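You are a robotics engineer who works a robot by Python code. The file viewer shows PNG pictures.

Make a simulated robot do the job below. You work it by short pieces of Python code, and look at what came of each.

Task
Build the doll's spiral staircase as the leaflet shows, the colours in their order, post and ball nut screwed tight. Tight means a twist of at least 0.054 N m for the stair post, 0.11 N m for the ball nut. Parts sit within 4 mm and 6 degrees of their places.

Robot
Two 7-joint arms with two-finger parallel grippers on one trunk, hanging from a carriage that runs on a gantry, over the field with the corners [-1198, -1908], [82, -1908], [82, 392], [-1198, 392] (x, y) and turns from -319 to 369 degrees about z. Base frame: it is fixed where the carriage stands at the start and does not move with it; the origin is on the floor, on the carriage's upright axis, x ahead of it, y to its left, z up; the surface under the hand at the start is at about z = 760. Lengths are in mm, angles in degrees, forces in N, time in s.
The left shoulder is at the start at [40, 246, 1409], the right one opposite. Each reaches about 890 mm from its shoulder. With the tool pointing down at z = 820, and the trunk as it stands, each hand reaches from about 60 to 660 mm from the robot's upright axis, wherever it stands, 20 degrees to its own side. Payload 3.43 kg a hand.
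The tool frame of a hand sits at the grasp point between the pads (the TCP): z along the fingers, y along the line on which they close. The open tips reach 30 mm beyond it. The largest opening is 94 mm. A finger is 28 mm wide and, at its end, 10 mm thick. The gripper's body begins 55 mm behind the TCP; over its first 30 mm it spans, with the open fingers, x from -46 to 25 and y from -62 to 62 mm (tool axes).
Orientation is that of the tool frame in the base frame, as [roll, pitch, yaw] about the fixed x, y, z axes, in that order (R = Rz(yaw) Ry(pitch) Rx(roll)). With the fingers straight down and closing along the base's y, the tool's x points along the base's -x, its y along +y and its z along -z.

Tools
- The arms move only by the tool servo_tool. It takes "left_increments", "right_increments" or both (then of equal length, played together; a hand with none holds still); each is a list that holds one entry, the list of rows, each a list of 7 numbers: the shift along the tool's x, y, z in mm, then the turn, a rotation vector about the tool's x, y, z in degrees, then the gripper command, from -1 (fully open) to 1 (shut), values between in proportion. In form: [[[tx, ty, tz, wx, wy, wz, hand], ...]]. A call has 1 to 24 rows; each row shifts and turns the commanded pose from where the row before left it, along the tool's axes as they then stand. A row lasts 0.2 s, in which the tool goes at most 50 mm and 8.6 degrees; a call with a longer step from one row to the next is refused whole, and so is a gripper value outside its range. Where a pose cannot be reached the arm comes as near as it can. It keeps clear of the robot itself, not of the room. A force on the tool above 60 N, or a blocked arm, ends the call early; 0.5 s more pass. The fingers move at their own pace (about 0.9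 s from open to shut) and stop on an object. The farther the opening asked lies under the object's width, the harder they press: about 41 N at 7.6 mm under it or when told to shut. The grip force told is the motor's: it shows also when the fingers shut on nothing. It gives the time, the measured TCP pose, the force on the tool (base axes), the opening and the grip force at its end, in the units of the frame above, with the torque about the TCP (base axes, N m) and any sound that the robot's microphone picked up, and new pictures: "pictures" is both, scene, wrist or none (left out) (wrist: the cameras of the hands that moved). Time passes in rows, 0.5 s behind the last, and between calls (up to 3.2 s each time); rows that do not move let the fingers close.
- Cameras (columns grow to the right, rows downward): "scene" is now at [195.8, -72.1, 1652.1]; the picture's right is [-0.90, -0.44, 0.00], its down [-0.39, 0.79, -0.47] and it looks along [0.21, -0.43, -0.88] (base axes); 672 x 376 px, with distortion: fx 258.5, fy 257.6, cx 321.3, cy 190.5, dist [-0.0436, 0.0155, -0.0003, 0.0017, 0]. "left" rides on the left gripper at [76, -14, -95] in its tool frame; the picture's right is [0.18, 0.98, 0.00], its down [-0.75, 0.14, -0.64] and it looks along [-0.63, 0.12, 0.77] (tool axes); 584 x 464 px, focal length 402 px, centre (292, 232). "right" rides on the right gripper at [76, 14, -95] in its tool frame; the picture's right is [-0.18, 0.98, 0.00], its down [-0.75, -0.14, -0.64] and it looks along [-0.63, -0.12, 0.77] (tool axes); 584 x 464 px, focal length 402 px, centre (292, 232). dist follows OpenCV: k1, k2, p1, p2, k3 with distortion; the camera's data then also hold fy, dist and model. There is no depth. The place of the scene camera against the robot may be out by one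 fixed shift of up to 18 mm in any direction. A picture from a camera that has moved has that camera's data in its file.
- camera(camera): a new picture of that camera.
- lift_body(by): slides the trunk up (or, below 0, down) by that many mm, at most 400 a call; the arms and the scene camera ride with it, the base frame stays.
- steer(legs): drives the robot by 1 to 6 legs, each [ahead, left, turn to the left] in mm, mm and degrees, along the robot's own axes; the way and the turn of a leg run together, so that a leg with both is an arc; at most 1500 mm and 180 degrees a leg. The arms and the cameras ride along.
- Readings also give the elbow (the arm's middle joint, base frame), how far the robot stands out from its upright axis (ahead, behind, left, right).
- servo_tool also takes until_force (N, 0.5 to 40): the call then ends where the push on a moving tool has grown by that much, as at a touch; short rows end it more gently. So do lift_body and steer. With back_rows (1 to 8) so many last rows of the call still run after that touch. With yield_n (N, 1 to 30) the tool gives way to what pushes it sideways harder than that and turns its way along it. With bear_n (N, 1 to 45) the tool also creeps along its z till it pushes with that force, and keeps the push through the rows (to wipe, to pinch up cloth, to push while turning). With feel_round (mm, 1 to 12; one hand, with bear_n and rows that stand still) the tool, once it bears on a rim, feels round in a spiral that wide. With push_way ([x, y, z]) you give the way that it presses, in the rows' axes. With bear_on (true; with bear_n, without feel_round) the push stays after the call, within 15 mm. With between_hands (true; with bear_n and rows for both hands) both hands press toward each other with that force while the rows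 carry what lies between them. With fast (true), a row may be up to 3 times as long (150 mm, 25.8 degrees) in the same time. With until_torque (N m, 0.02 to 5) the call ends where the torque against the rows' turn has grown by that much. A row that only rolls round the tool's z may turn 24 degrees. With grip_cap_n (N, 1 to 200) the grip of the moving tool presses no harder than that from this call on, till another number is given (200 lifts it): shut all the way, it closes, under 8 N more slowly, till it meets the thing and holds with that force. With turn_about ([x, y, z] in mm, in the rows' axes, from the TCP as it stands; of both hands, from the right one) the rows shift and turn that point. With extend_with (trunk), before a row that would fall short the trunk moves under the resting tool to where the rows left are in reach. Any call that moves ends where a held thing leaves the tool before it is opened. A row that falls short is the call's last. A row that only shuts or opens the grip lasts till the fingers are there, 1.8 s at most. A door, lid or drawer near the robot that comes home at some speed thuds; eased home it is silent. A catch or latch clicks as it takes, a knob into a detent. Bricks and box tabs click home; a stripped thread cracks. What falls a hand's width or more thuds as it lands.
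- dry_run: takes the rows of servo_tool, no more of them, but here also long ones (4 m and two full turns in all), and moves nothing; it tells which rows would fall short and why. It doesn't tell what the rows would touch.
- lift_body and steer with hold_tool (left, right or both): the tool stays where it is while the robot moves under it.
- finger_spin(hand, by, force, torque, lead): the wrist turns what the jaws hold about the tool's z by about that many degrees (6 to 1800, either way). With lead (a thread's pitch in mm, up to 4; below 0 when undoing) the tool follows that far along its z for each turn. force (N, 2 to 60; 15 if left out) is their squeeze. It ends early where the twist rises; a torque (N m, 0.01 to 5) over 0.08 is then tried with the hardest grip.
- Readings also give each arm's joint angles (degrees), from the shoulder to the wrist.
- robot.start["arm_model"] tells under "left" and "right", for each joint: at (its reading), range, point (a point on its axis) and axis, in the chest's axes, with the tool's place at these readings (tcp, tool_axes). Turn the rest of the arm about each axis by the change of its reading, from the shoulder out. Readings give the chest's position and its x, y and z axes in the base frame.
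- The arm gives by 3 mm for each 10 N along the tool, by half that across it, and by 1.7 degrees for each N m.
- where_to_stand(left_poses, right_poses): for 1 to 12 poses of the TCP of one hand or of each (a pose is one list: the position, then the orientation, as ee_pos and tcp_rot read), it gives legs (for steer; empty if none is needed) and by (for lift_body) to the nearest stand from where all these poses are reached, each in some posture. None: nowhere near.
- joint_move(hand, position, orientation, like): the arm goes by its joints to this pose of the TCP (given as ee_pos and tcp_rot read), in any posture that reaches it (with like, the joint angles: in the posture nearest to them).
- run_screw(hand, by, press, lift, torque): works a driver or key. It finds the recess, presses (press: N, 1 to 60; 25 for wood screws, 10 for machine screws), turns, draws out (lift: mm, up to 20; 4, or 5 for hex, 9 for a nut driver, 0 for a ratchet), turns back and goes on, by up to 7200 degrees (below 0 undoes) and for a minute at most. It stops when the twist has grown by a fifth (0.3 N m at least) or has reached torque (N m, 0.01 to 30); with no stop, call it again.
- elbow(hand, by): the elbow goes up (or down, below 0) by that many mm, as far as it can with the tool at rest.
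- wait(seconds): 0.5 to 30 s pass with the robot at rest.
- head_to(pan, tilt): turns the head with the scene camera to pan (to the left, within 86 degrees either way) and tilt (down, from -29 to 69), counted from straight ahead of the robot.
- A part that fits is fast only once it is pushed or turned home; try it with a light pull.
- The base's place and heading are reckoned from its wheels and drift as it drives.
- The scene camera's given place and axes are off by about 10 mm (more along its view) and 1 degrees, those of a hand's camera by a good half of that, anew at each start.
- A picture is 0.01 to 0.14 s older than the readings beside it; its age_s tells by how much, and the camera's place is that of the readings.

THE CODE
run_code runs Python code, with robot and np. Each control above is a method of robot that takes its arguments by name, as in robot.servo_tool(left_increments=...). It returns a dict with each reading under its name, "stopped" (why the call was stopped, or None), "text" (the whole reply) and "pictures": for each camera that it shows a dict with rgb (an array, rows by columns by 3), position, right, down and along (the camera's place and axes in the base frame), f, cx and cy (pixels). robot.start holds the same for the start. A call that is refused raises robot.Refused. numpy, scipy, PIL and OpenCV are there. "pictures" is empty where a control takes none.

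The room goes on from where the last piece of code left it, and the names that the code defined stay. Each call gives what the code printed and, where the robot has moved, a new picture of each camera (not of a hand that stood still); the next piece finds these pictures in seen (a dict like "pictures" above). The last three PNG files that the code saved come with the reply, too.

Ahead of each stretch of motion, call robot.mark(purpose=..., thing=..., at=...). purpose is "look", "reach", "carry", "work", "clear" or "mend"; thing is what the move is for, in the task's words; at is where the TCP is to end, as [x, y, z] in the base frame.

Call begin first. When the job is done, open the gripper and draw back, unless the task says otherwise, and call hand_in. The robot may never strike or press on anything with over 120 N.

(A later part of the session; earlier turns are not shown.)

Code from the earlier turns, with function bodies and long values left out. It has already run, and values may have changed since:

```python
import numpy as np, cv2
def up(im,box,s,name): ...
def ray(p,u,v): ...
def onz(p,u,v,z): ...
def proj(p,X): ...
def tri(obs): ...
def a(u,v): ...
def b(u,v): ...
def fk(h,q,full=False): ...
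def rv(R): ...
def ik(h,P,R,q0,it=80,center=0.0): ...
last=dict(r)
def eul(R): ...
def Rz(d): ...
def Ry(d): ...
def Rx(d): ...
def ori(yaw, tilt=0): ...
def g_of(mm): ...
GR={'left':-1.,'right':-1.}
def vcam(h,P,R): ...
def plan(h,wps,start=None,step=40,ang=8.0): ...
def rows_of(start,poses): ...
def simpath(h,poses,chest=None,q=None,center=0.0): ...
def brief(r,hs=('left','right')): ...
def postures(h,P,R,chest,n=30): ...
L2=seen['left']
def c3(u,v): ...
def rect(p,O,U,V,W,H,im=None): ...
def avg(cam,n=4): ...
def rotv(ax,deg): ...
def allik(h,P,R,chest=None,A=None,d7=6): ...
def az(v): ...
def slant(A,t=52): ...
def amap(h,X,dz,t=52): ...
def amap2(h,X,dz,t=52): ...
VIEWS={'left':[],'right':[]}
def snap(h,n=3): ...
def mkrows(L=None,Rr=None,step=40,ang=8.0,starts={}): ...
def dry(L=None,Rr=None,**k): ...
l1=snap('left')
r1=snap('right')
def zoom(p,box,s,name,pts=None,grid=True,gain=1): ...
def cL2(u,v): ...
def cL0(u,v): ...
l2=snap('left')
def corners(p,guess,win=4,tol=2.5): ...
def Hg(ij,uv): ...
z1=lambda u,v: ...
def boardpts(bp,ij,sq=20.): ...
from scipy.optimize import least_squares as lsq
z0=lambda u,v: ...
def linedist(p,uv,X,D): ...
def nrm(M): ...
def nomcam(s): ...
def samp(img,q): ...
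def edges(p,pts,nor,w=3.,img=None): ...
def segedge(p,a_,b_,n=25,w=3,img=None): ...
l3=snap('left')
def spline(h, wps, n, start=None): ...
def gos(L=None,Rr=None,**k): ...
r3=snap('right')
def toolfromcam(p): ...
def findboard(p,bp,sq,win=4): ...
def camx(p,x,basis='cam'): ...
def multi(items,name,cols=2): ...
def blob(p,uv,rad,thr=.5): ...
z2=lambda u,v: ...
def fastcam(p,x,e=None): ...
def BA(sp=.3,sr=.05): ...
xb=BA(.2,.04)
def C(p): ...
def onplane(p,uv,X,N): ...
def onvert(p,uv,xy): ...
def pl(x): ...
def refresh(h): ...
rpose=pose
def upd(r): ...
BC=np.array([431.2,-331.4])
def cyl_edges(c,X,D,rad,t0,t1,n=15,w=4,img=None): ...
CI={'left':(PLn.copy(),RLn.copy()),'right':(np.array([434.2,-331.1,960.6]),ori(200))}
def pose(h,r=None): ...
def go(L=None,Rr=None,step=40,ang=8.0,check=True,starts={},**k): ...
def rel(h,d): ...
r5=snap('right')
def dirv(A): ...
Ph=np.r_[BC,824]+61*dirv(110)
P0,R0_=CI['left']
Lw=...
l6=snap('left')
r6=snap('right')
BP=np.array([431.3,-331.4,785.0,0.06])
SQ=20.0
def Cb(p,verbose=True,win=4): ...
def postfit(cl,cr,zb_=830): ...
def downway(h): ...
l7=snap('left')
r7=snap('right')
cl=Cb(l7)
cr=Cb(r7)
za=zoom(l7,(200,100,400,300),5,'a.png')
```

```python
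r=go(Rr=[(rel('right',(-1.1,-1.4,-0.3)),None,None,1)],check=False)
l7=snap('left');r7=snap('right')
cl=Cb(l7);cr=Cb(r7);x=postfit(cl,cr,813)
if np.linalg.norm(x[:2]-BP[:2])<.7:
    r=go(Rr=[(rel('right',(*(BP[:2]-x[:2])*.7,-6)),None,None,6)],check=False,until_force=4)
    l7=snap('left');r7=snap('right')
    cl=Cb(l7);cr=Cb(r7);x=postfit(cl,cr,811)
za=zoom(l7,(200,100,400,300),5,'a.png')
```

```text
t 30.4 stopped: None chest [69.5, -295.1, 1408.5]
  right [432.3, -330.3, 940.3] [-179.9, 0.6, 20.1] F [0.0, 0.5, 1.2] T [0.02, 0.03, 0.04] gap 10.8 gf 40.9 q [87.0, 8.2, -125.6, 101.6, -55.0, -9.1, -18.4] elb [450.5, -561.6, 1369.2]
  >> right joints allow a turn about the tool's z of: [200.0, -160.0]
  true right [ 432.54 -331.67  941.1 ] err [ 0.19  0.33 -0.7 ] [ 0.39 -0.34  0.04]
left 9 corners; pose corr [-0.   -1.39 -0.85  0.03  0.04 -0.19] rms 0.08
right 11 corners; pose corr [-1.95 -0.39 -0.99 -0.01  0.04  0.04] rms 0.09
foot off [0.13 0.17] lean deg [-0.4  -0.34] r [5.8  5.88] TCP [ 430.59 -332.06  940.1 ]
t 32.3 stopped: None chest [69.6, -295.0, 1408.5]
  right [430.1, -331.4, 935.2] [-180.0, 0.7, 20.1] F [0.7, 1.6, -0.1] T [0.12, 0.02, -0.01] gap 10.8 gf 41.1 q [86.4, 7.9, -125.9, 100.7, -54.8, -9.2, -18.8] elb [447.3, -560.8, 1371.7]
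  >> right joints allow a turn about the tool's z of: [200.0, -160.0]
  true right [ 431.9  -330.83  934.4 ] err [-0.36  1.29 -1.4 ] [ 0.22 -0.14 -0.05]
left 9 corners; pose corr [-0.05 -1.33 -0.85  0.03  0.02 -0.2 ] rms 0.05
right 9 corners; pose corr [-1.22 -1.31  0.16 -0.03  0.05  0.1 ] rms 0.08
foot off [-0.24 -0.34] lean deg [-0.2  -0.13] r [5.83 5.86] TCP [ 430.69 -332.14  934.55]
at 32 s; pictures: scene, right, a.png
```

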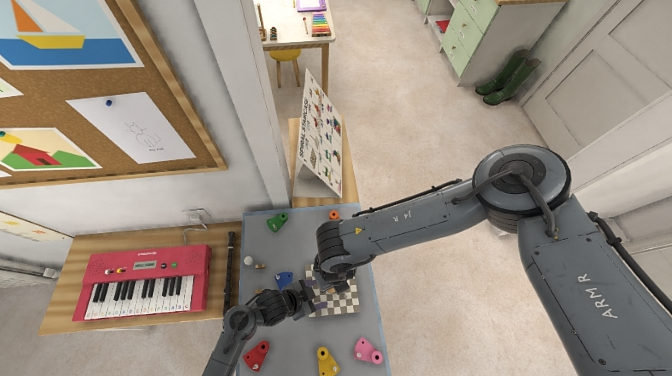

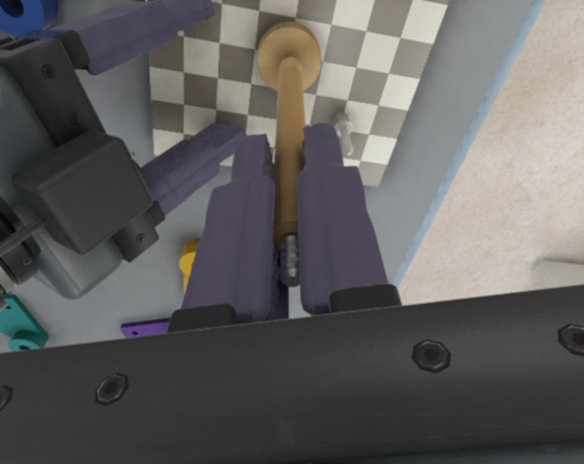

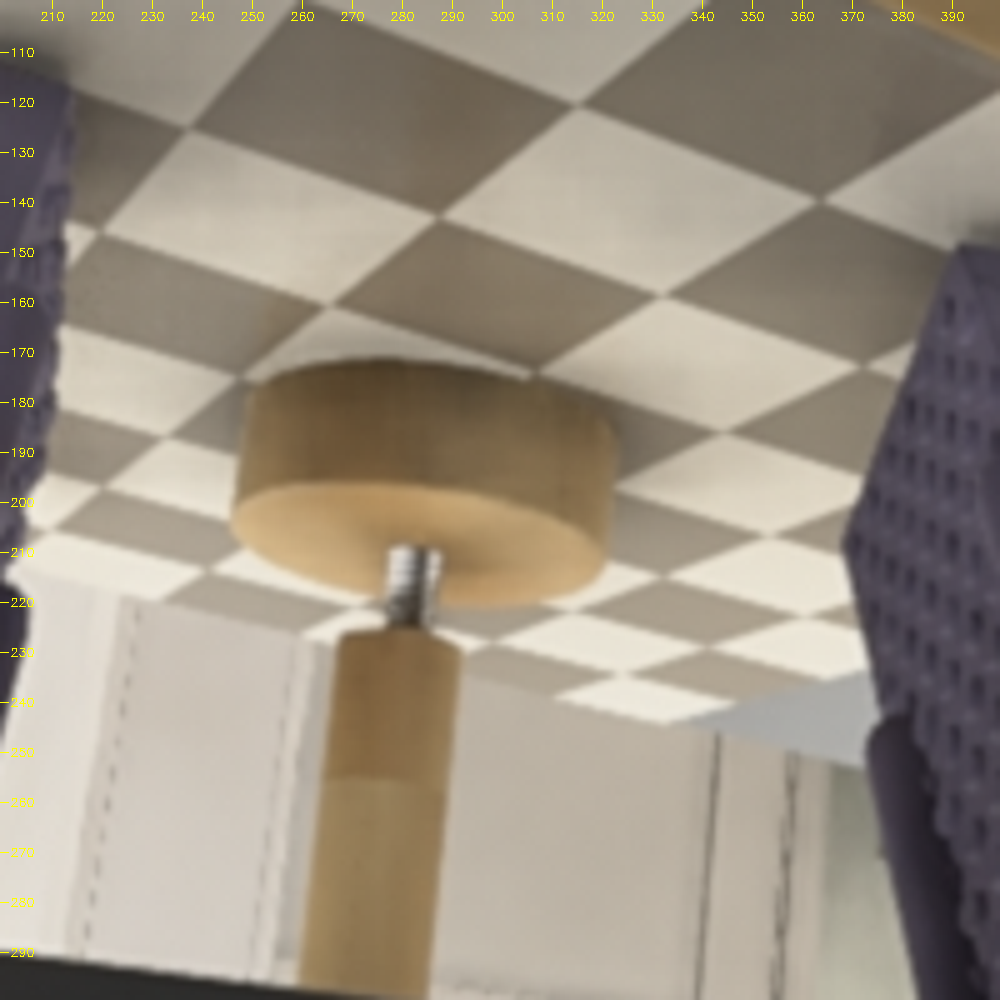

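```python
r=go(Rr=[(rel('right',(.3,.5,-1)),None,None,1),(rel('right',(.3,.5,-10)),None,None,8)],check=False,until_force=3.5)
l7=snap('left');r7=snap('right')
cl=Cb(l7);cr=Cb(r7);x=postfit(cl,cr,808)
za=zoom(l7,(200,100,400,300),5,'a.png')
```

```text
t 34.2 stopped: stopped in row 7 (right hand): the force on the tool changed by as much as was asked; the commanded pose now lies on the row's line, as far along as the tool got chest [69.5, -294.9, 1408.5]
  right [430.3, -331.5, 929.5] [-179.9, 0.8, 20.1] F [-3.1, 1.9, 1.5] T [-0.04, -0.12, -0.01] gap 10.8 gf 40.8 q [85.7, 7.8, -126.2, 100.0, -54.3, -9.4, -19.4] elb [448.5, -562.2, 1367.3]
  >> right joints allow a turn about the tool's z of: [200.0, -160.0]
  >> stopped in row 7 (right hand): the force on the tool changed by as much as was asked; the commanded pose now lies on the row's line, as far along as the tool got
  true right [ 432.11 -330.54  930.79] err [-0.45  1.08  4.99] [ 0.23 -0.07  0.04]
left 7 corners; pose corr [-1.32  0.72  1.29  0.25  0.36 -0.23] rms 0.55
right 9 corners; pose corr [-2.38 -1.28 -1.92 -0.07  0.05  0.03] rms 0.07
foot off [0.25 0.37] lean deg [-0.86 -0.3 ] r [5.89 5.87] TCP [ 429.72 -331.81  928.87]
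at 34 s; pictures: scene, right, a.png
```

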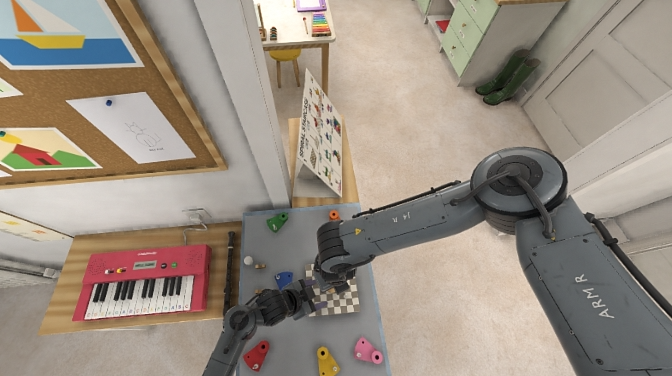

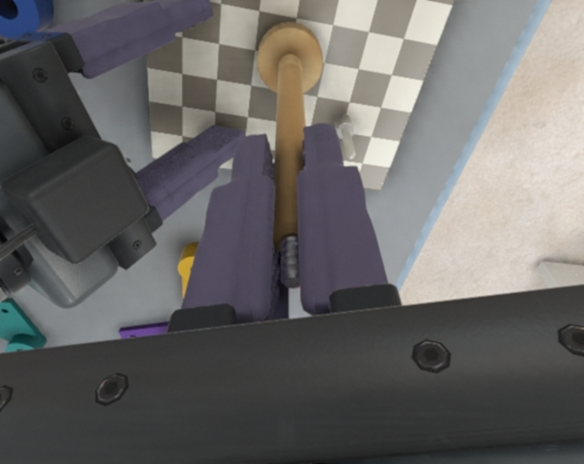

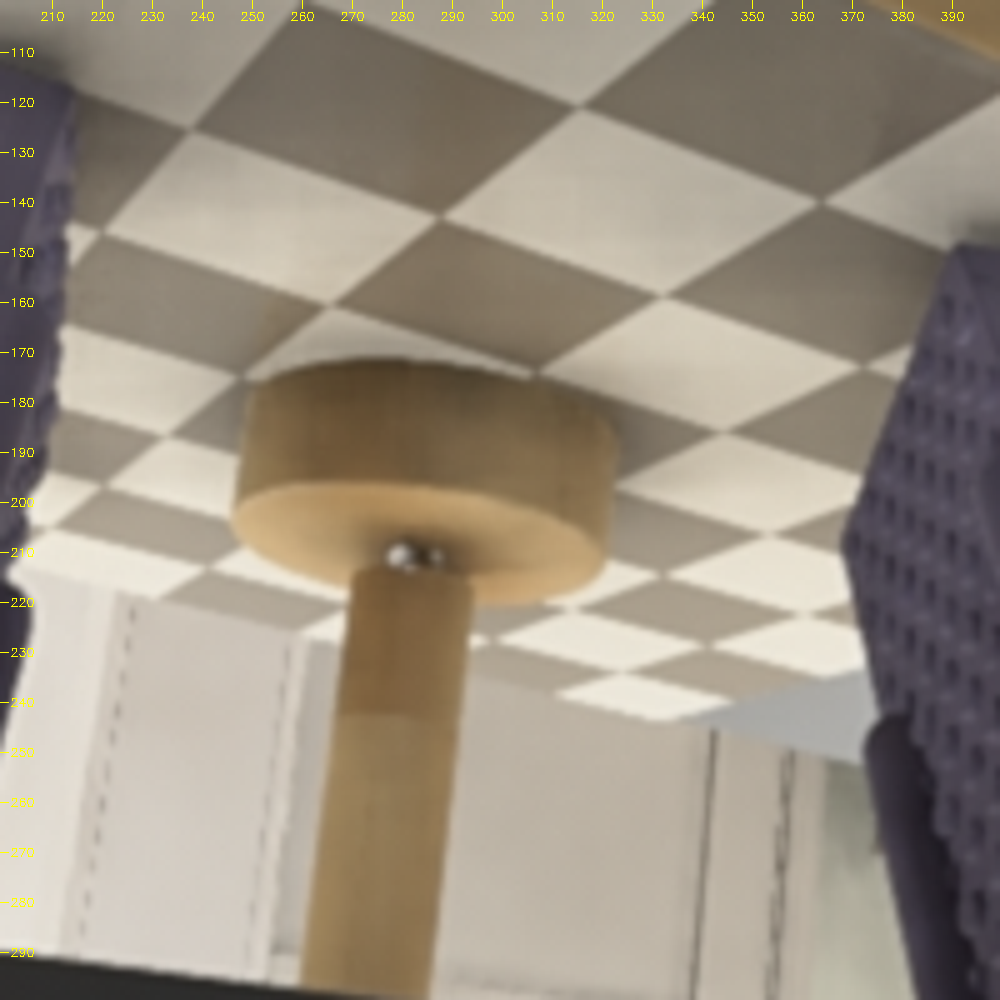

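```python
CI['right']=(np.array([432.5,-331.6,930.]),Ry(.86)@Rx(-.37)@ori(200))
robot.mark(purpose="work",thing="stair post",at=[432,-331,930])
P0=CI['right'][0]
r=go(Rr=[(None,None,g_of(24),1),(P0+[.5,.3,0],Ry(.1)@Rx(-.25)@ori(290),g_of(24))],ang=8.3)
r8=snap('right');l8=snap('left');print(last['left_wrist_force'])
cr=Cb(r8);print(cr['TP'],np.degrees(cr['TR'][:2,2]))
im=cr['rgb'].astype(float)
E=cyl_edges(cr,np.r_[BP[:2],800],np.array([0,0,1.]),6,20,125,n=40,img=im[...,0]-im[...,2])
ty=cr['TR'][:,1]*[1,1,0]
s=lsq(lambda x:[abs(linedist(cr,uv,np.r_[BP[:2],915]+x[0]*ty,np.array([0,0,1])+x[1]*ty))-x[2] for uv in E],[0,0,6],loss='soft_l1',f_scale=.1);print(s.x,np.degrees(s.x[1]))
print('post in tool',cr['TR'].T@(np.r_[BP[:2],915]+s.x[0]*ty-cr['TP']))
zc=zoom(r8,(220,10,360,310),4,'a.png',E)
```

```text
t 37.7 stopped: None chest [70.4, -295.5, 1411.5]
  right [433.8, -331.0, 929.2] [179.9, 0.4, 110.1] F [0.0, 0.2, 0.7] T [0.02, 0.01, -0.02] gap 23.9 gf 0.0 q [84.8, 8.0, -125.5, 99.7, -55.2, -10.8, -109.6] elb [450.4, -561.2, 1362.5]
  >> right joints allow a turn about the tool's z of: [290.0, -70.0]
  true right [ 431.81 -330.91  929.67] err [-1.19  0.39 -0.33] [-0.16 -0.15 -0.09]
[-0.3, 1.2, 12.3]
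right 12 corners; pose corr [ 0.24 -1.26 -0.81 -0.03 -0.06  0.11] rms 0.08
[ 432.05 -332.17  928.86] [ 0.12 -0.44]
[-0.04  0.    5.93] 0.0591806058834392
post in tool [ 1.09 -0.47 13.85]
at 38 s; pictures: scene, right, a.png
```

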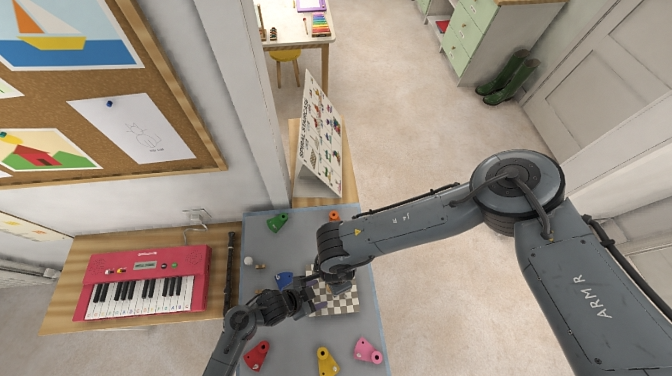

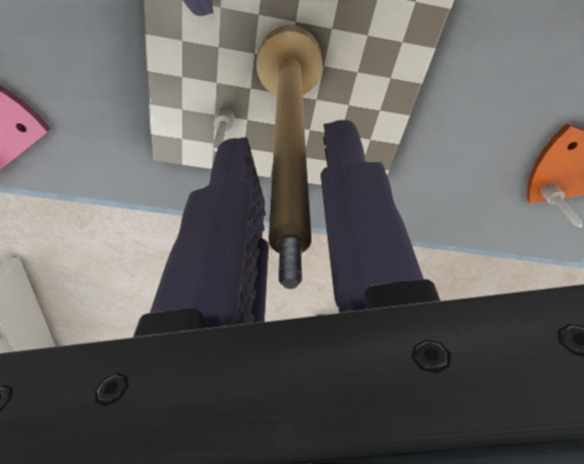

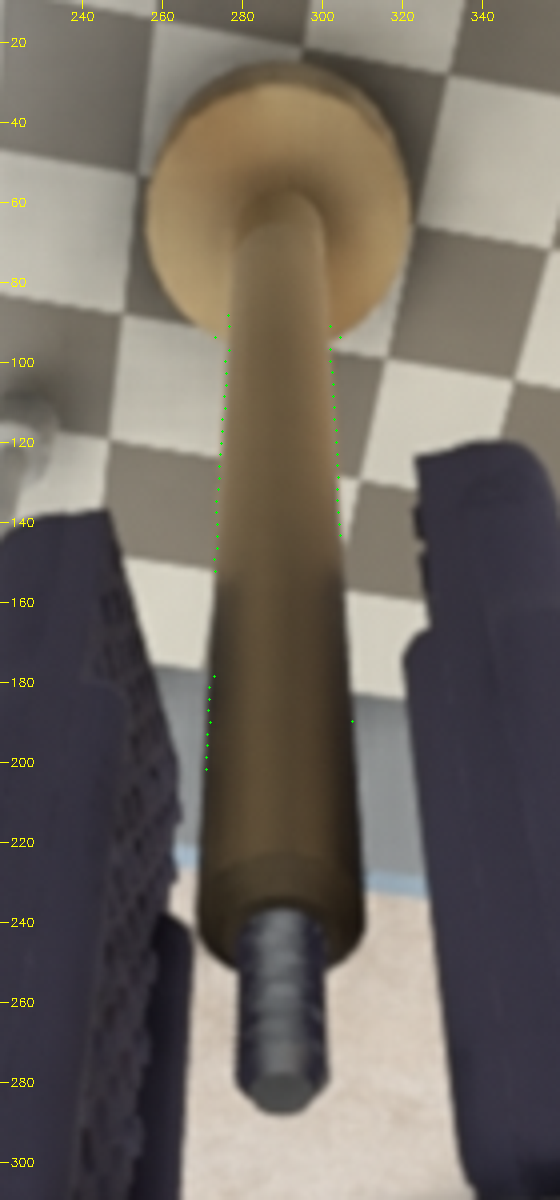

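```python
def meanpose(p):
    P,R=toolfromcam(p)
    if 'P' in p: P=(P+p['P'])/2;R=nrm(R+p['R'])
    return P,R
for h in VIEWS:
    for p in VIEWS[h]: p['T']=meanpose(p)
BOARD=[p for p in VIEWS['right'] if 'c' in p and len(p['c'])>=6]+[l6,[p for p in VIEWS['left'] if 'c' in p][1]]
BAV=BOARD+[L2,l1,l2,l3]
xold=xb.copy();xb=BA(.6,.08)
```

```text
L [-0.55 -1.49 -4.59  0.33 -0.07 -0.02] [0.24 0.19 0.45 0.06 0.05 0.06]
R [-4.63 -2.26  2.02 -0.4   0.12 -0.47] [0.24 0.13 0.45 0.04 0.05 0.06]
board [ 431.86 -330.8   785.03   -0.     19.97] [0.2  0.2  0.41 0.06 0.03] fing [ 13.66  29.93   0.79  24.58 -64.17  21.44  39.09]
{'board': 0.69, 'fing': 0.45, 'screw': 0.24, 'lm': 0.26, 'pose': 0.64, 'prior': 0.63}
[[ 0.14  0.17  0.51  0.02 -0.01 -0.04]
 [ 0.23  0.26  0.7   0.04  0.03 -0.05]
 [ 0.71  0.32  0.62  0.01 -0.04 -0.03]
 [ 0.23 -1.27  0.09 -0.06  0.01  0.04]
 [-0.41 -0.23  0.16 -0.01  0.01 -0.01]
 [ 0.04  0.15 -0.48  0.08 -0.05  0.06]
 [-0.32  0.72 -0.63  0.08 -0.03  0.04]
 [-0.06  0.14  0.23  0.02  0.01  0.04]
 [-1.13 -0.65 -1.1  -0.05  0.04 -0.02]
 [ 0.35 -0.02 -0.15 -0.01 -0.06  0.01]
 [-0.21  0.44  0.51  0.01 -0.1  -0.06]
 [ 0.31  0.13 -0.44 -0.    0.04 -0.02]
 [-0.48 -0.15 -0.31 -0.03  0.05  0.03]
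 [ 0.53  0.51 -0.03  0.03 -0.02  0.02]
 [ 0.13 -0.29  0.2  -0.01 -0.    0.  ]
 [-0.05 -0.24  0.13 -0.01  0.   -0.  ]]
{'bluehub': [432.5, -181.4, 786.3], 'bluehole': [482.7, -194.6, 774.3], 'orhub': [684.4, -369.2, 788.2], 'grhub': [695.3, -185.3, 788.7], 'grhole': [684.3, -134.7, 776.3], 'pihole': [267.2, -406.5, 775.1]}
at 38 s; pictures: none, as the robot has not moved
```

```python
BP=np.array([431.85,-330.8,784.7,0.0]);BC=BP[:2]
_snap=snap
def snap(h,n=3):
    p=_snap(h,n);p['P'],p['R']=rpose(h,last);p['T']=meanpose(p);p['CI']=CI[h];return p
cr=Cb(r8);print(cr['TP'],np.degrees(cr['TR'][:2,2]))
d=BC-cr['TP'][:2];lean=np.degrees(cr['TR'][:2,2])
r=go(Rr=[(rel('right',(*d,0)),Ry(lean[0]*.8)@Rx(-lean[1]*.8)@CI['right'][1],g_of(19),1)],check=False)
r9=snap('right');cr=Cb(r9);print(cr['TP']-np.r_[BC,0],np.degrees(cr['TR'][:2,2]))
if np.linalg.norm(cr['TP'][:2]-BC)<.8:
    r=upd(robot.finger_spin(hand='right',by=720,force=15,torque=0.08,lead=0.8));brief(r)
    l9=snap('left');r9=snap('right');cr=Cb(r9);print(cr['TP']-np.r_[BC,0],np.degrees(cr['TR'][:2,2]))
    multi([(l8,(240,160,330,270),7),(l9,(240,160,330,270),7)],'a.png')
```

```text
right 12 corners; pose corr [ 0.25  0.09 -0.18 -0.01 -0.09  0.02] rms 0.08
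[ 432.65 -331.02  929.65] [ 0.07 -0.35]
t 38.3 stopped: None chest [70.4, -295.5, 1411.5]
  right [430.8, -332.3, 929.4] [179.9, -0.1, 110.1] F [0.6, -0.5, 0.9] T [-0.01, 0.01, -0.04] gap 18.5 gf 0.0 q [84.8, 8.4, -125.5, 100.3, -54.7, -11.2, -109.7] elb [446.5, -565.8, 1362.2]
  >> right joints allow a turn about the tool's z of: [290.0, -70.0]
  true right [ 432.28 -331.13  929.55] err [ 0.08 -0.05 -0.45] [ 0.19 -0.33  0.04]
right 13 corners; pose corr [-0.54  0.81  0.41 -0.02  0.   -0.06] rms 0.1
[ -0.85  -0.11 929.89] [0.11 0.15]
at 38 s; pictures: scene, right
```

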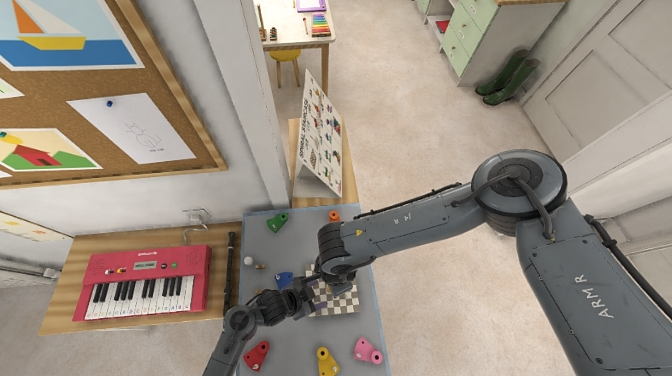

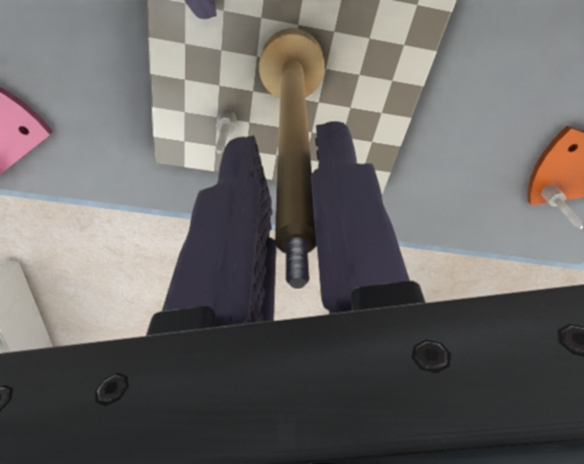

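```python
r=upd(robot.finger_spin(hand='right',by=720,force=15,torque=0.08,lead=0.8));brief(r)
l9=snap('left');r9=snap('right');cr=Cb(r9);print(cr['TP']-np.r_[BC,0],np.degrees(cr['TR'][:2,2]))
multi([(l8,(240,160,330,270),7),(l9,(240,160,330,270),7)],'a.png')
```

```text
t 65.0 stopped: None chest [69.4, -295.1, 1410.2]
  left [410.6, -273.9, 818.1] [180.0, 35.6, 109.6] F [0.2, 0.2, 12.9] T [-0.14, 0.2, 0.0] gap 61.1 gf 0.1 q [-8.3, 9.9, -21.8, 90.2, -43.9, -42.3, -5.8] elb [87.0, -3.7, 1073.3]
  right [432.7, -330.9, 930.0] [-179.8, 0.0, -70.5] F [0.0, 0.6, 0.2] T [-0.02, 0.02, 0.0] gap 19.3 gf 0.0 q [59.8, 17.3, -92.1, 95.5, -81.1, -29.9, 57.2] elb [398.7, -609.4, 1240.4]
  >> fingers rolled: 720.0
  >> strokes: 5
right 12 corners; pose corr [-1.43  0.67  0.19  0.03  0.01 -0.06] rms 0.13
[ -0.62   0.18 930.08] [0.18 0.03]
at 65 s; pictures: scene, right, a.png
```

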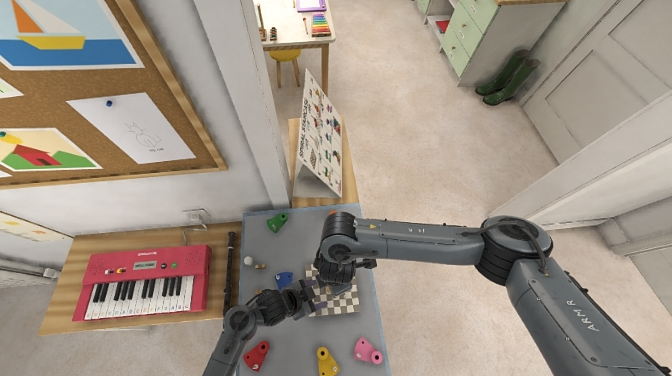

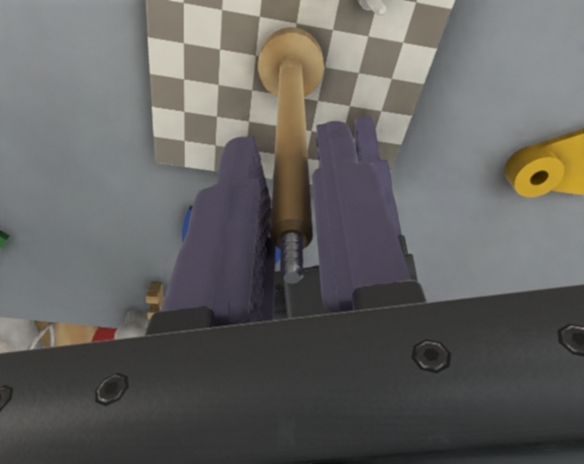

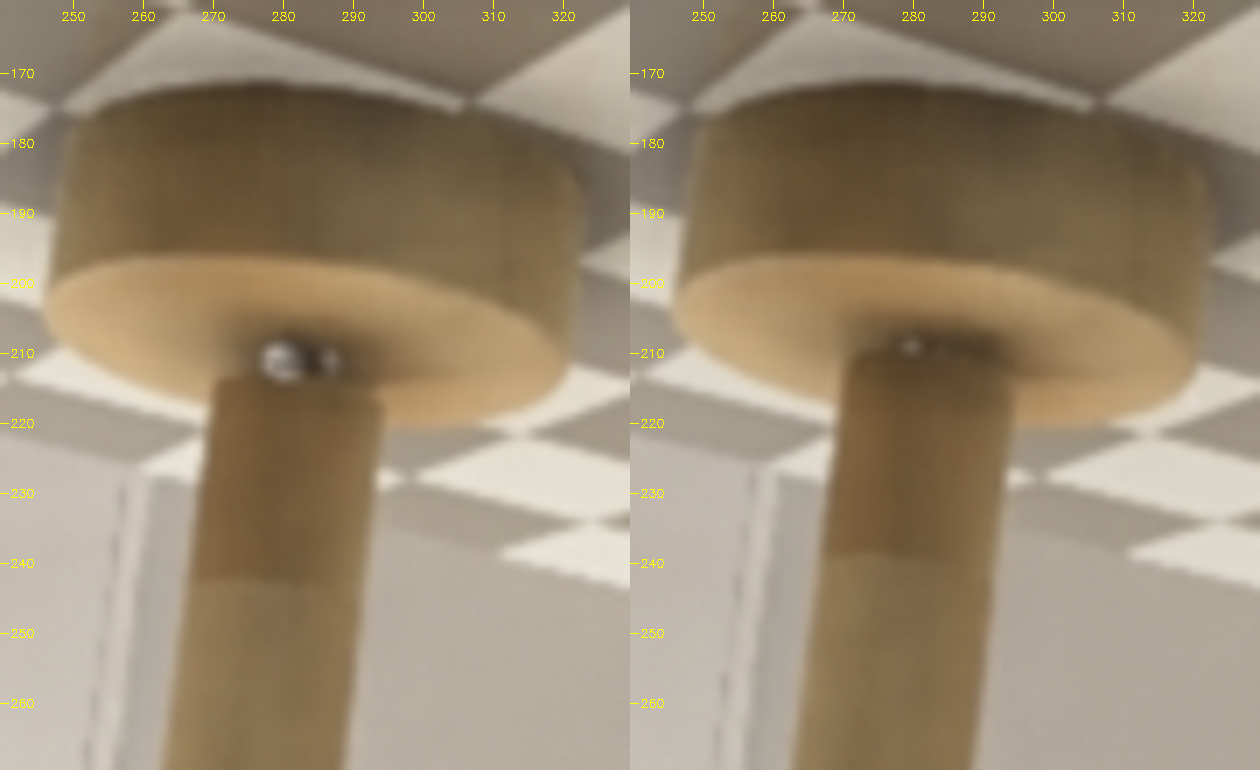

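```python
r=upd(robot.finger_spin(hand='right',by=1080,force=15,torque=0.085,lead=0.8));brief(r)
l10=snap('left');r10=snap('right');cr=Cb(r10);print(cr['TP']-np.r_[BC,0],np.degrees(cr['TR'][:2,2]))
multi([(l9,(240,160,330,270),7),(l10,(240,160,330,270),7)],'a.png')
```

```text
t 107.3 stopped: the twist at the wrist rose to the torque asked for chest [69.4, -295.2, 1410.2]
  left [410.7, -274.0, 818.1] [180.0, 35.6, 109.6] F [-0.4, 0.7, 12.3] T [-0.11, 0.2, -0.05] gap 61.1 gf 0.1 q [-8.2, 9.9, -21.8, 90.2, -43.9, -42.3, -5.8] elb [87.0, -3.7, 1073.3]
  right [431.4, -330.3, 928.7] [179.8, -0.7, 56.8] F [-0.1, 0.3, 0.0] T [0.01, -0.02, 0.01] gap 18.8 gf 0.1 q [72.9, 15.0, -109.7, 98.5, -67.7, -20.2, -63.9] elb [427.3, -599.4, 1301.8]
  >> fingers rolled: 711.0
  >> strokes: 8
  >> stopped: the twist at the wrist rose to the torque asked for
right 10 corners; pose corr [-1.04 -0.19  0.3   0.01  0.02 -0.06] rms 0.05
[ -1.07   0.51 929.31] [0.61 0.52]
at 107 s; pictures: scene, right, a.png
```

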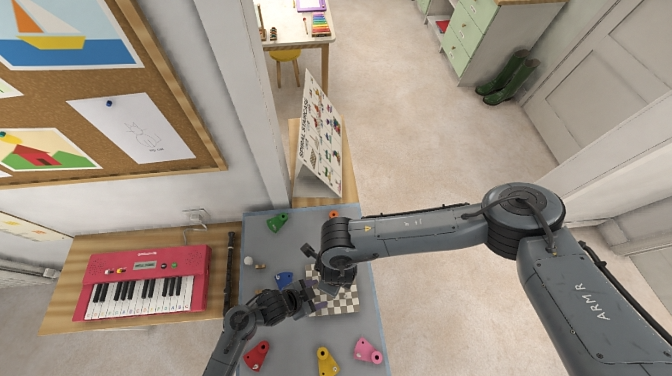

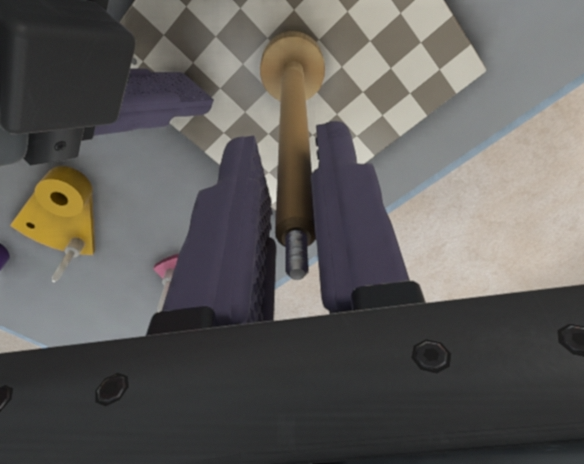

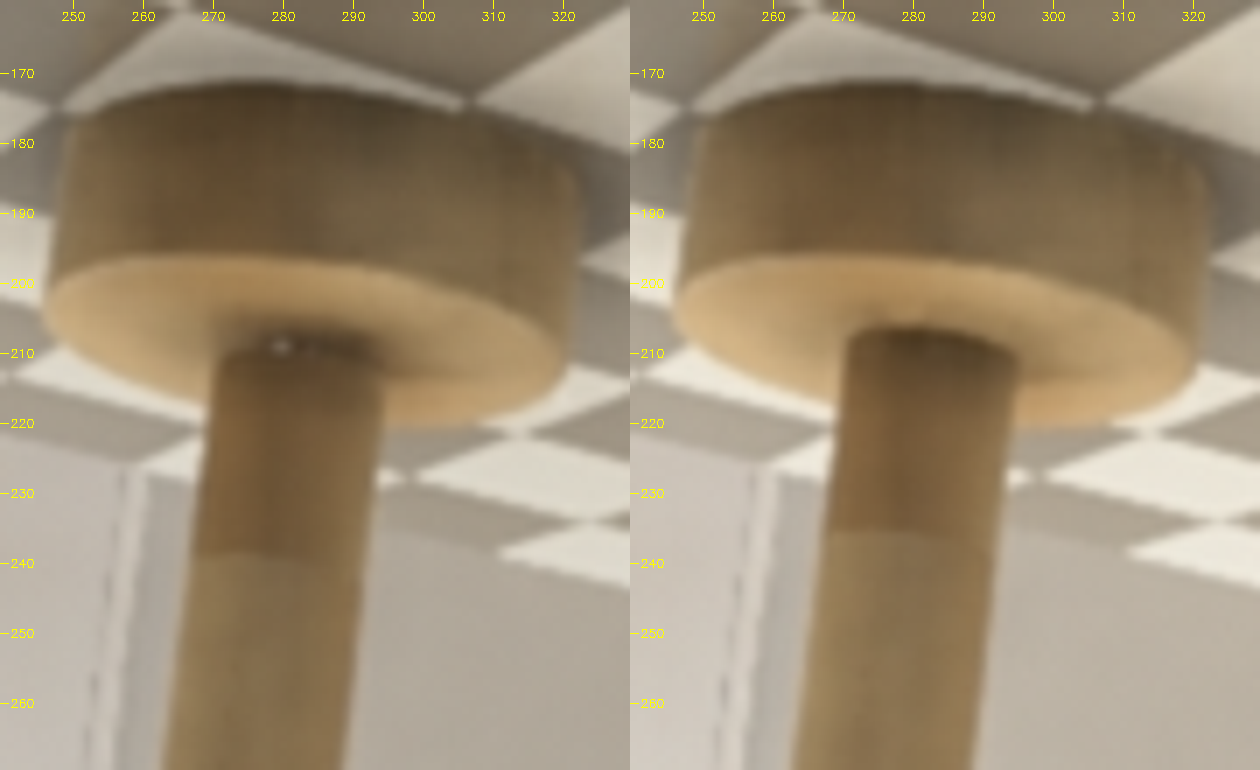

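```python
import time
CI['right']=meanpose(r10);GR['right']=g_of(19)
MAT=768.7;HUB0=796.6;HH=18.0;PIN0=-130.1
ORDER=['red','orange','yellow','green','teal','blue','purple','pink']
cr=Cb(r10,False);c3b=Cb(r3,False)
print('yellow',onz(cr,*blob(r10,(59,198),12),786.7),'pink',onz(c3b,*blob(r3,(359,276.5),7),786.7),'purple',onz(c3b,*blob(r3,(207,307),5),786.7),'red',onz(C(r1),*blob(r1,z1(1431,993),5),786.7),'teal',onz(Cb(r5,False),*blob(r5,(39,327),6),786.7))
TD=dict(red=((279,-112),138),orange=((684.8,-369),188),yellow=((250,-285),198),green=((695.7,-184),123),teal=((95,-112),31),blue=((432.5,-181.4),5.3),purple=((138,-270),127),pink=((225,-438),59))
def gpose(xy,zb,A,t,low=8.0):
    # TCP such that the lowest fingertip corner lies on the hub axis, 'low' mm over the tread's underside
    R=slant(A,t);return np.r_[xy[0],xy[1],zb+low]-R@[-13.8,0,30],R
def wrap(x): return (x+180)%360-180
from functools import lru_cache
ch0=np.array([70,-295.5,1409.])
@lru_cache(None)
def fam(h,xy,zb,A,t,dz,dx=0):
    P,R=gpose(xy,zb,A,t);x=allik(h,P,R,ch0+[dx,0,dz],d7=12)
    if len(x): x=x[np.abs(x[:,5])<88]
    if not len(x): return (-1,-1)
    return tuple(y[0,7] if len(y) else -1 for y in (x[x[:,6]<0],x[x[:,6]>0]))
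t0=time.time()
for k,n in enumerate(ORDER):
    xy,c0=TD[n];c1=PIN0+20+40*k;D=wrap(c1-c0);t=49 if k==0 else 36
    print(n,'delta',round(D))
    for h in ('left','right'):
        for dz in (-60,0,60,120):
            res=[]
            for A1 in range(-180,180,10):
                m=np.minimum(fam(h,tuple(BC),957,A1,t,dz),fam(h,tuple(BC),800+18*(k//4*4),A1,t,dz))
                if m.max()<0: continue
                m=np.minimum(m,fam(h,xy,MAT,round(wrap(A1-D)),t,dz))
                res.append((round(m.max()),'-+'[m.argmax()],A1,round(wrap(A1-c1))))
            res.sort(reverse=True)
            if res and res[0][0]>0: print('  ',h,dz,res[:4])
print(time.time()-t0)
```

```text
yellow [ 250.76 -282.98  786.7 ] pink [ 225.69 -438.77  786.7 ] purple [ 141.56 -268.72  786.7 ] red [ 286.63 -117.01  786.7 ] teal [ 100.02 -109.91  786.7 ]
red delta 112
   left -60 [(11, '+', -30, 80), (11, '+', -40, 70), (9, '+', -20, 90), (7, '+', -10, 100)]
   left 0 [(12, '+', 0, 110), (12, '+', -40, 70), (11, '+', -20, 90), (11, '+', -30, 80)]
   left 60 [(11, '-', -50, 60), (11, '+', -40, 70), (9, '-', -20, 90), (9, '+', -30, 80)]
   left 120 [(16, '-', -10, 100), (16, '-', -20, 90), (15, '-', -30, 80), (15, '-', -40, 70)]
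   right -60 [(12, '-', 140, -110), (9, '-', 130, -120), (7, '+', 170, -80), (6, '-', 120, -130)]
   right 0 [(12, '-', 130, -120), (8, '-', 140, -110), (5, '-', 120, -130), (4, '+', 160, -90)]
   right 60 [(6, '-', 140, -110), (6, '-', 130, -120), (3, '+', 150, -100), (0, '-', 120, -130)]
orange delta 102
   right -60 [(26, '-', 100, 170), (25, '-', 120, -170), (25, '-', 110, -180), (22, '-', 90, 160)]
   right 0 [(29, '-', 90, 160), (25, '-', 110, -180), (25, '-', 100, 170), (25, '-', 80, 150)]
   right 60 [(20, '-', 110, -180), (13, '-', 130, -160), (13, '-', 120, -170), (-1, '-', 170, -120)]
yellow delta 132
   left -60 [(7, '-', -30, 0), (7, '+', -50, -20), (3, '-', -40, -10), (-1, '-', 10, 40)]
   left 0 [(13, '+', -50, -20), (11, '+', -40, -10), (9, '+', -30, 0), (8, '+', -20, 10)]
   left 60 [(13, '-', 0, 30), (13, '+', -40, -10), (13, '+', -50, -20), (11, '+', -20, 10)]
   left 120 [(13, '-', 10, 40), (13, '+', -50, -20), (12, '+', -40, -10), (11, '+', -60, -30)]
   right -60 [(14, '+', -170, -140), (10, '+', -160, -130), (8, '+', -180, -150), (7, '-', 150, -180)]
   right 0 [(11, '-', 140, 170), (10, '+', -180, -150), (8, '-', 130, 160), (7, '-', 120, 150)]
   right 60 [(21, '-', 110, 140), (15, '-', 100, 130), (13, '-', 130, 160), (13, '-', 120, 150)]
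   right 120 [(20, '-', 110, 140), (19, '-', 100, 130), (17, '-', 90, 120), (15, '-', 120, 150)]
green delta -113
   left -60 [(33, '-', -110, -120), (32, '-', -100, -110), (28, '-', -90, -100), (26, '-', -120, -130)]
   left 0 [(32, '-', -100, -110), (27, '-', -90, -100), (26, '-', -110, -120), (25, '-', -120, -130)]
   left 60 [(14, '-', -120, -130), (14, '-', -130, -140), (-1, '-', 20, 10), (-1, '-', 10, 0)]
teal delta 19
   left -60 [(7, '-', -30, -80), (7, '+', -50, -100), (7, '+', -180, 130), (6, '-', -40, -90)]
   left 0 [(17, '-', -20, -70), (17, '-', -30, -80), (13, '-', -40, -90), (11, '+', -50, -100)]
   left 60 [(25, '-', 0, -50), (25, '-', -10, -60), (25, '-', -20, -70), (22, '-', -30, -80)]
   left 120 [(32, '-', 0, -50), (31, '-', -10, -60), (31, '-', -20, -70), (30, '-', 10, -40)]
   right -60 [(26, '-', 120, 70), (25, '-', 110, 60), (25, '-', 100, 50), (23, '-', 130, 80)]
   right 0 [(25, '-', 120, 70), (25, '-', 110, 60), (25, '-', 100, 50), (23, '-', 90, 40)]
   right 60 [(24, '-', 110, 60), (24, '-', 100, 50), (24, '-', 90, 40), (23, '-', 80, 30)]
   right 120 [(19, '-', 110, 60), (19, '-', 100, 50), (19, '-', 90, 40), (17, '-', 80, 30)]
blue delta 85
   left -60 [(15, '-', -30, -120), (13, '-', -40, -130), (10, '-', -50, -140), (5, '-', -60, -150)]
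   left 0 [(23, '-', -20, -110), (15, '-', -30, -120), (13, '-', -40, -130), (12, '+', -50, -140)]
   left 60 [(25, '-', 0, -90), (25, '-', -10, -100), (22, '-', -20, -110), (14, '-', -50, -140)]
   left 120 [(30, '-', 10, -80), (25, '-', 0, -90), (25, '-', -10, -100), (18, '-', -20, -110)]
   right -60 [(29, '-', 110, 20), (27, '-', 120, 30), (26, '-', 100, 10), (23, '-', 130, 40)]
   right 0 [(28, '-', 100, 10), (26, '-', 120, 30), (26, '-', 110, 20), (24, '-', 90, 0)]
   right 60 [(26, '-', 110, 20), (22, '-', 100, 10), (20, '-', 120, 30), (18, '-', 90, 0)]
   right 120 [(16, '-', 110, 20), (15, '-', 120, 30), (13, '-', 130, 40), (12, '+', 170, 80)]
purple delta 3
   left -60 [(14, '+', -40, -170), (13, '-', -80, 150), (13, '-', -90, 140), (13, '-', -100, 130)]
   left 0 [(16, '-', -50, -180), (16, '-', -70, 160), (14, '-', -40, -170), (13, '-', -30, -160)]
   left 60 [(25, '-', -30, -160), (25, '-', -40, -170), (21, '-', -20, -150), (21, '-', -50, -180)]
   left 120 [(33, '-', -30, -160), (30, '-', -20, -150), (29, '-', -50, -180), (28, '-', -40, -170)]
   right -60 [(20, '-', 120, -10), (19, '-', 110, -20), (18, '-', 130, 0), (16, '-', 100, -30)]
   right 0 [(18, '-', 60, -70), (15, '-', 90, -40), (14, '-', 80, -50), (14, '-', 50, -80)]
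   right 60 [(25, '-', 50, -80), (25, '-', 40, -90), (23, '-', 60, -70), (22, '-', 30, -100)]
   right 120 [(32, '-', 30, -100), (31, '-', 50, -80), (31, '-', 40, -90), (28, '-', 20, -110)]
pink delta 111
   left -60 [(20, '-', -30, 160), (15, '-', -40, 150), (10, '-', -50, 140), (10, '+', -10, -180)]
   left 0 [(21, '-', -20, 170), (16, '-', -30, 160), (12, '-', -40, 150), (10, '+', -10, -180)]
   left 60 [(25, '-', 0, -170), (21, '-', -10, -180), (16, '-', -20, 170), (13, '+', -30, 160)]
   left 120 [(23, '-', 10, -160), (19, '-', 0, -170), (16, '-', -10, -180), (11, '-', -20, 170)]
   right -60 [(14, '-', 140, -30), (13, '-', 150, -20), (13, '-', 130, -40), (9, '-', 120, -50)]
   right 0 [(19, '-', 120, -50), (17, '-', 110, -60), (16, '-', 130, -40), (14, '-', 100, -70)]
   right 60 [(26, '-', 110, -60), (25, '-', 100, -70), (21, '-', 90, -80), (21, '-', 80, -90)]
   right 120 [(33, '-', 60, -110), (32, '-', 50, -120), (31, '-', 90, -80), (31, '-', 40, -130)]
3.0375280380249023
at 107 s; pictures: none, as the robot has not moved
```

```python
def gpose(xy,zb,A,t,low=8.0,ahead=1.0):
    R=slant(A,t);return np.r_[xy[0],xy[1],zb+low]-ahead*dirv(A)-R@[-13.8,0,30],R
def yawtilt(R):
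    yaw=az(R[:,1])-90;M=Rz(-yaw)@R;return wrap(yaw),float(np.degrees(np.arctan2(M[0,2],-M[2,2])))
def drylong(h,ws):
    rows=rows_of(CI[h],[(np.array(P,float),R,0.) for P,R in ws])
    return robot.dry_run(**{h+'_increments':[rows]})['text']
def leg(P0,y0,t0,P1,y1,t1,n):
    return [(np.array(P0)+(np.array(P1)-P0)*s,ori(y0+(y1-y0)*s,t0+(t1-t0)*s)) for s in np.linspace(0,1,n+1)[1:]]
def trial(h,n,A1,t,sgn,clear,Dadd=0):
    k=ORDER.index(n);xy,c0=TD[n];c1=PIN0+20+40*k;D=wrap(c1-c0)+Dadd;A0=A1-D
    y0,t0=yawtilt(CI[h][1]);dy=(A0+180-y0)%360-(360 if sgn<0 else 0)
    Pc=CI[h][0]+clear;Pg=gpose(xy,MAT,A0,t)[0];Pt=gpose(BC,958,A1,t)[0];Pb=gpose(BC,HUB0+HH*k,A1,t)[0];y1=y0+dy
    Pm=Pg+(Pt-Pg)*[.5,.5,.95]
    ws=[(Pc,CI[h][1])]+leg(Pc,y0,t0,Pg+[0,0,70],y1,-t,8)+[(Pg,ori(y1,-t)),(Pg+[0,0,60],ori(y1,-t))]+leg(Pg+[0,0,60],y1,-t,Pm,y1+D/2,-t,3)+leg(Pm,y1+D/2,-t,Pt,y1+D,-t,3)+[(Pb,ori(y1+D,-t))]
    return round(dy),drylong(h,ws)[:210]
print(yawtilt(CI['left'][1]),yawtilt(CI['right'][1]))
for A1 in (-100,-80,-60,-40,-20,0):
    for sgn in (1,-1): print('L',A1,trial('left','red',A1,45,sgn,np.array([-20,60,90])))
for A1 in (120,130,140,150,160):
    for sgn in (1,-1): print('R',A1,trial('right','red',A1,45,sgn,np.array([0,0,70])))
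```

```text
(-70.3659528269317, 35.39746133492152) (-123.20144444446646, -0.7729854604125779)
L -100 (38, 'left hand would fall short: row 14, 15, 16, 17, 18 (row 14: joint 5, 7 at its end (1 is at the shoulder); short by 6.0 mm and 2.0 degrees; another posture of the arm reaches the last pose; with extend_with the ')
L -100 (-322, 'left hand would fall short: row 8, 9, 10, 11, 12, 13, 17, 18 (row 8: joint 3, 7 at its end (1 is at the shoulder); short by 8.0 mm and 14.0 degrees; another posture of the arm reaches the last pose; with extend')
L -80 (58, 'left hand would fall short: row 14, 15, 16, 17, 18 (row 14: joint 5, 7 at its end (1 is at the shoulder); short by 47.0 mm and 14.0 degrees; another posture of the arm reaches the last pose; with extend_with th')
L -80 (-302, 'left hand would fall short: row 9, 10, 11, 12, 13, 17, 18 (row 9: joint 3, 7 at its end (1 is at the shoulder); short by 19.0 mm and 39.0 degrees; another posture of the arm reaches the last pose; with extend_w')
L -60 (78, 'left hand would fall short: row 13, 14, 15, 16, 17, 18 (row 13: joint 5, 7 at its end (1 is at the shoulder); short by 23.0 mm and 7.0 degrees; another posture of the arm reaches the last pose; with extend_with')
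L -60 (-282, 'left hand would fall short: row 9, 10, 11, 12, 17, 18 (row 9: joint 3, 7 at its end (1 is at the shoulder); short by 13.0 mm and 23.0 degrees; another posture of the arm reaches the last pose; with extend_with ')
L -40 (98, 'left hand would fall short: row 13, 14, 15, 16, 17, 18 (row 13: joint 5, 7 at its end (1 is at the shoulder); short by 52.0 mm and 16.0 degrees; another posture of the arm reaches the last pose; with extend_wit')
L -40 (-262, 'left hand would fall short: row 9, 10, 11, 17, 18 (row 9: joint 3, 7 at its end (1 is at the shoulder); short by 4.0 mm and 8.0 degrees; another posture of the arm reaches the last pose; with extend_with the ro')
L -20 (118, 'left hand would fall short: row 12, 13, 14, 15, 16, 17, 18 (row 12: joint 5, 7 at its end (1 is at the shoulder); short by 16.0 mm and 5.0 degrees; another posture of the arm reaches the last pose; with extend_')
L -20 (-242, 'left hand would fall short: row 17, 18 (row 17: the arm would meet the other arm; short by 26.0 mm and 11.0 degrees; another posture of the arm reaches the last pose; with extend_with the robot looks for a plac')
L 0 (138, 'left hand would fall short: row 12, 13, 14, 15, 16, 17, 18 (row 12: joint 5, 7 at its end (1 is at the shoulder); short by 31.0 mm and 9.0 degrees; another posture of the arm reaches the last pose; with extend_')
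L 0 (-222, 'left hand would fall short: row 17, 18 (row 17: the arm would meet the other arm; short by 28.0 mm and 11.0 degrees; another posture of the arm reaches the last pose; with extend_with the robot looks for a plac')
R 120 (311, 'right hand would fall short: row 4, 5, 6, 7, 8, 9, 10, 11, 12, 13, 14, 15, 16 (row 4: the arm would meet the other arm; short by 3.0 mm and 3.0 degrees; another posture of the arm reaches the last pose; with ex')
R 120 (-49, 'right hand would fall short: row 4, 5, 6, 7, 8, 9, 10, 11, 12, 13, 14, 15, 16 (row 4: the arm would meet the other arm; short by 8.0 mm and 2.0 degrees; another posture of the arm reaches the last pose; with ex')
R 130 (321, 'right hand would fall short: row 5, 6, 7, 8, 9, 10, 11, 12, 13, 14, 15, 16 (row 5: the arm would meet the other arm; short by 40.0 mm and 43.0 degrees; another posture of the arm reaches the last pose; with ext')
R 130 (-39, 'right hand would fall short: row 4, 5, 6, 7, 8, 9, 10, 11, 12, 13, 14, 15, 16 (row 4: the arm would meet the other arm; short by 6.0 mm and 1.0 degrees; another posture of the arm reaches the last pose; with ex')
R 140 (331, 'right hand would fall short: row 5, 6, 7, 8, 9, 10, 11, 12, 13, 14, 15, 16 (row 5: the arm would meet the other arm; short by 39.0 mm and 44.0 degrees; another posture of the arm reaches the last pose; with ext')
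R 140 (-29, 'right hand would fall short: row 4, 5, 6, 7, 8, 9, 10, 11, 12, 13, 14, 15, 16 (row 4: the arm would meet the other arm; short by 5.0 mm and 1.0 degrees; another posture of the arm reaches the last pose; with ex')
R 150 (341, 'right hand would fall short: row 5, 6, 7, 8, 9, 10, 11, 12, 13, 14, 15 (row 5: the arm would meet the other arm; short by 38.0 mm and 44.0 degrees; another posture of the arm reaches the last pose; with extend_')
R 150 (-19, 'right hand would fall short: row 5, 6, 7, 8, 9, 10, 11, 12, 13, 14, 15, 16 (row 5: the arm would meet the other arm; short by 38.0 mm and 6.0 degrees; another posture of the arm reaches the last pose; with exte')
R 160 (351, 'right hand would fall short: row 5, 6, 7, 8, 9, 10, 11, 12, 13, 14, 15, 18 (row 5: the arm would meet the other arm; short by 38.0 mm and 47.0 degrees; another posture of the arm reaches the last pose; with ext')
R 160 (-9, 'right hand would fall short: row 5, 6, 7, 8, 9, 10, 11, 12, 13, 14, 15, 18 (row 5: the arm would meet the other arm; short by 34.0 mm and 5.0 degrees; another posture of the arm reaches the last pose; with exte')
at 107 s; pictures: scene
```

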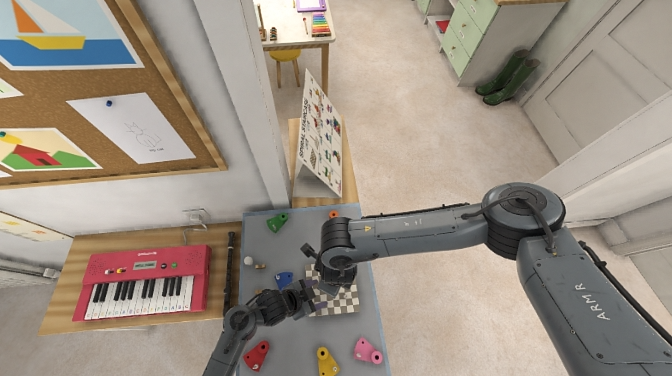

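```python
def tpath(h,n,A1,t,sgn,clear,start=None):
    k=ORDER.index(n);xy,c0=TD[n];c1=PIN0+20+40*k;D=wrap(c1-c0);A0=A1-D
    S=start or CI[h]
    y0,t0=yawtilt(S[1]);dy=(A0+180-y0)%360-(360 if sgn<0 else 0) if sgn else wrap(A0+180-y0)
    Pc=S[0]+clear;Pg=gpose(xy,MAT,A0,t)[0];Pt=gpose(BC,958,A1,t)[0];Pb=gpose(BC,HUB0+HH*k,A1,t)[0];y1=y0+dy
    Pm=Pg+(Pt-Pg)*[.5,.5,.95]
    return [(Pc,S[1])]+leg(Pc,y0,t0,Pg+[0,0,70],y1,-t,8)+[(Pg,ori(y1,-t)),(Pg+[0,0,60],ori(y1,-t))]+leg(Pg+[0,0,60],y1,-t,Pm,y1+D/2,-t,3)+leg(Pm,y1+D/2,-t,Pt,y1+D,-t,3)+[(Pb,ori(y1+D,-t))]
def dry2(**ws):
    n=max(len(w) for w in ws.values())
    rows={h+'_increments':[rows_of(CI[h],[(np.array(P,float),R,0.) for P,R in (w+[w[-1]]*(n-len(w)))])] for h,w in ws.items()}
    t=robot.dry_run(**rows)['text']
    return t.replace('; with extend_with the robot looks for a place from which the rows are in reach','').replace(' (1 is at the shoulder)','').replace('another posture of the arm reaches the last pose','other posture ok')
cL=np.array([-20,60,90]);cR=np.array([0,0,70])
for A1 in (-35,-30,-25,-20,-10):
    print('L',A1,dry2(left=tpath('left','red',A1,45,-1,cL),right=tpath('right','orange',70,36,0,cR)[:9]))
for A1 in (50,60,70,80):
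    print('R',A1,dry2(left=tpath('left','red',-20,45,-1,cL)[:9],right=tpath('right','orange',A1,36,0,cR)))
```

```text
L -35 left hand would fall short: row 9, 10, 11 (row 9: joint 3, 7 at its end; short by 3.0 mm and 4.0 degrees; other posture ok)
L -30 left hand would fall short: row 10, 11 (row 10: joint 3, 7 at its end; short by 47.0 mm and 1.0 degrees; other posture ok)
L -25 every row is in reach
L -20 every row is in reach
L -10 every row is in reach
R 50 right hand would fall short: row 10 (row 10: the arm is stretched; short by 25.0 mm and 0.0 degrees; other posture ok)
R 60 every row is in reach
R 70 every row is in reach
R 80 every row is in reach
at 107 s; pictures: scene
```

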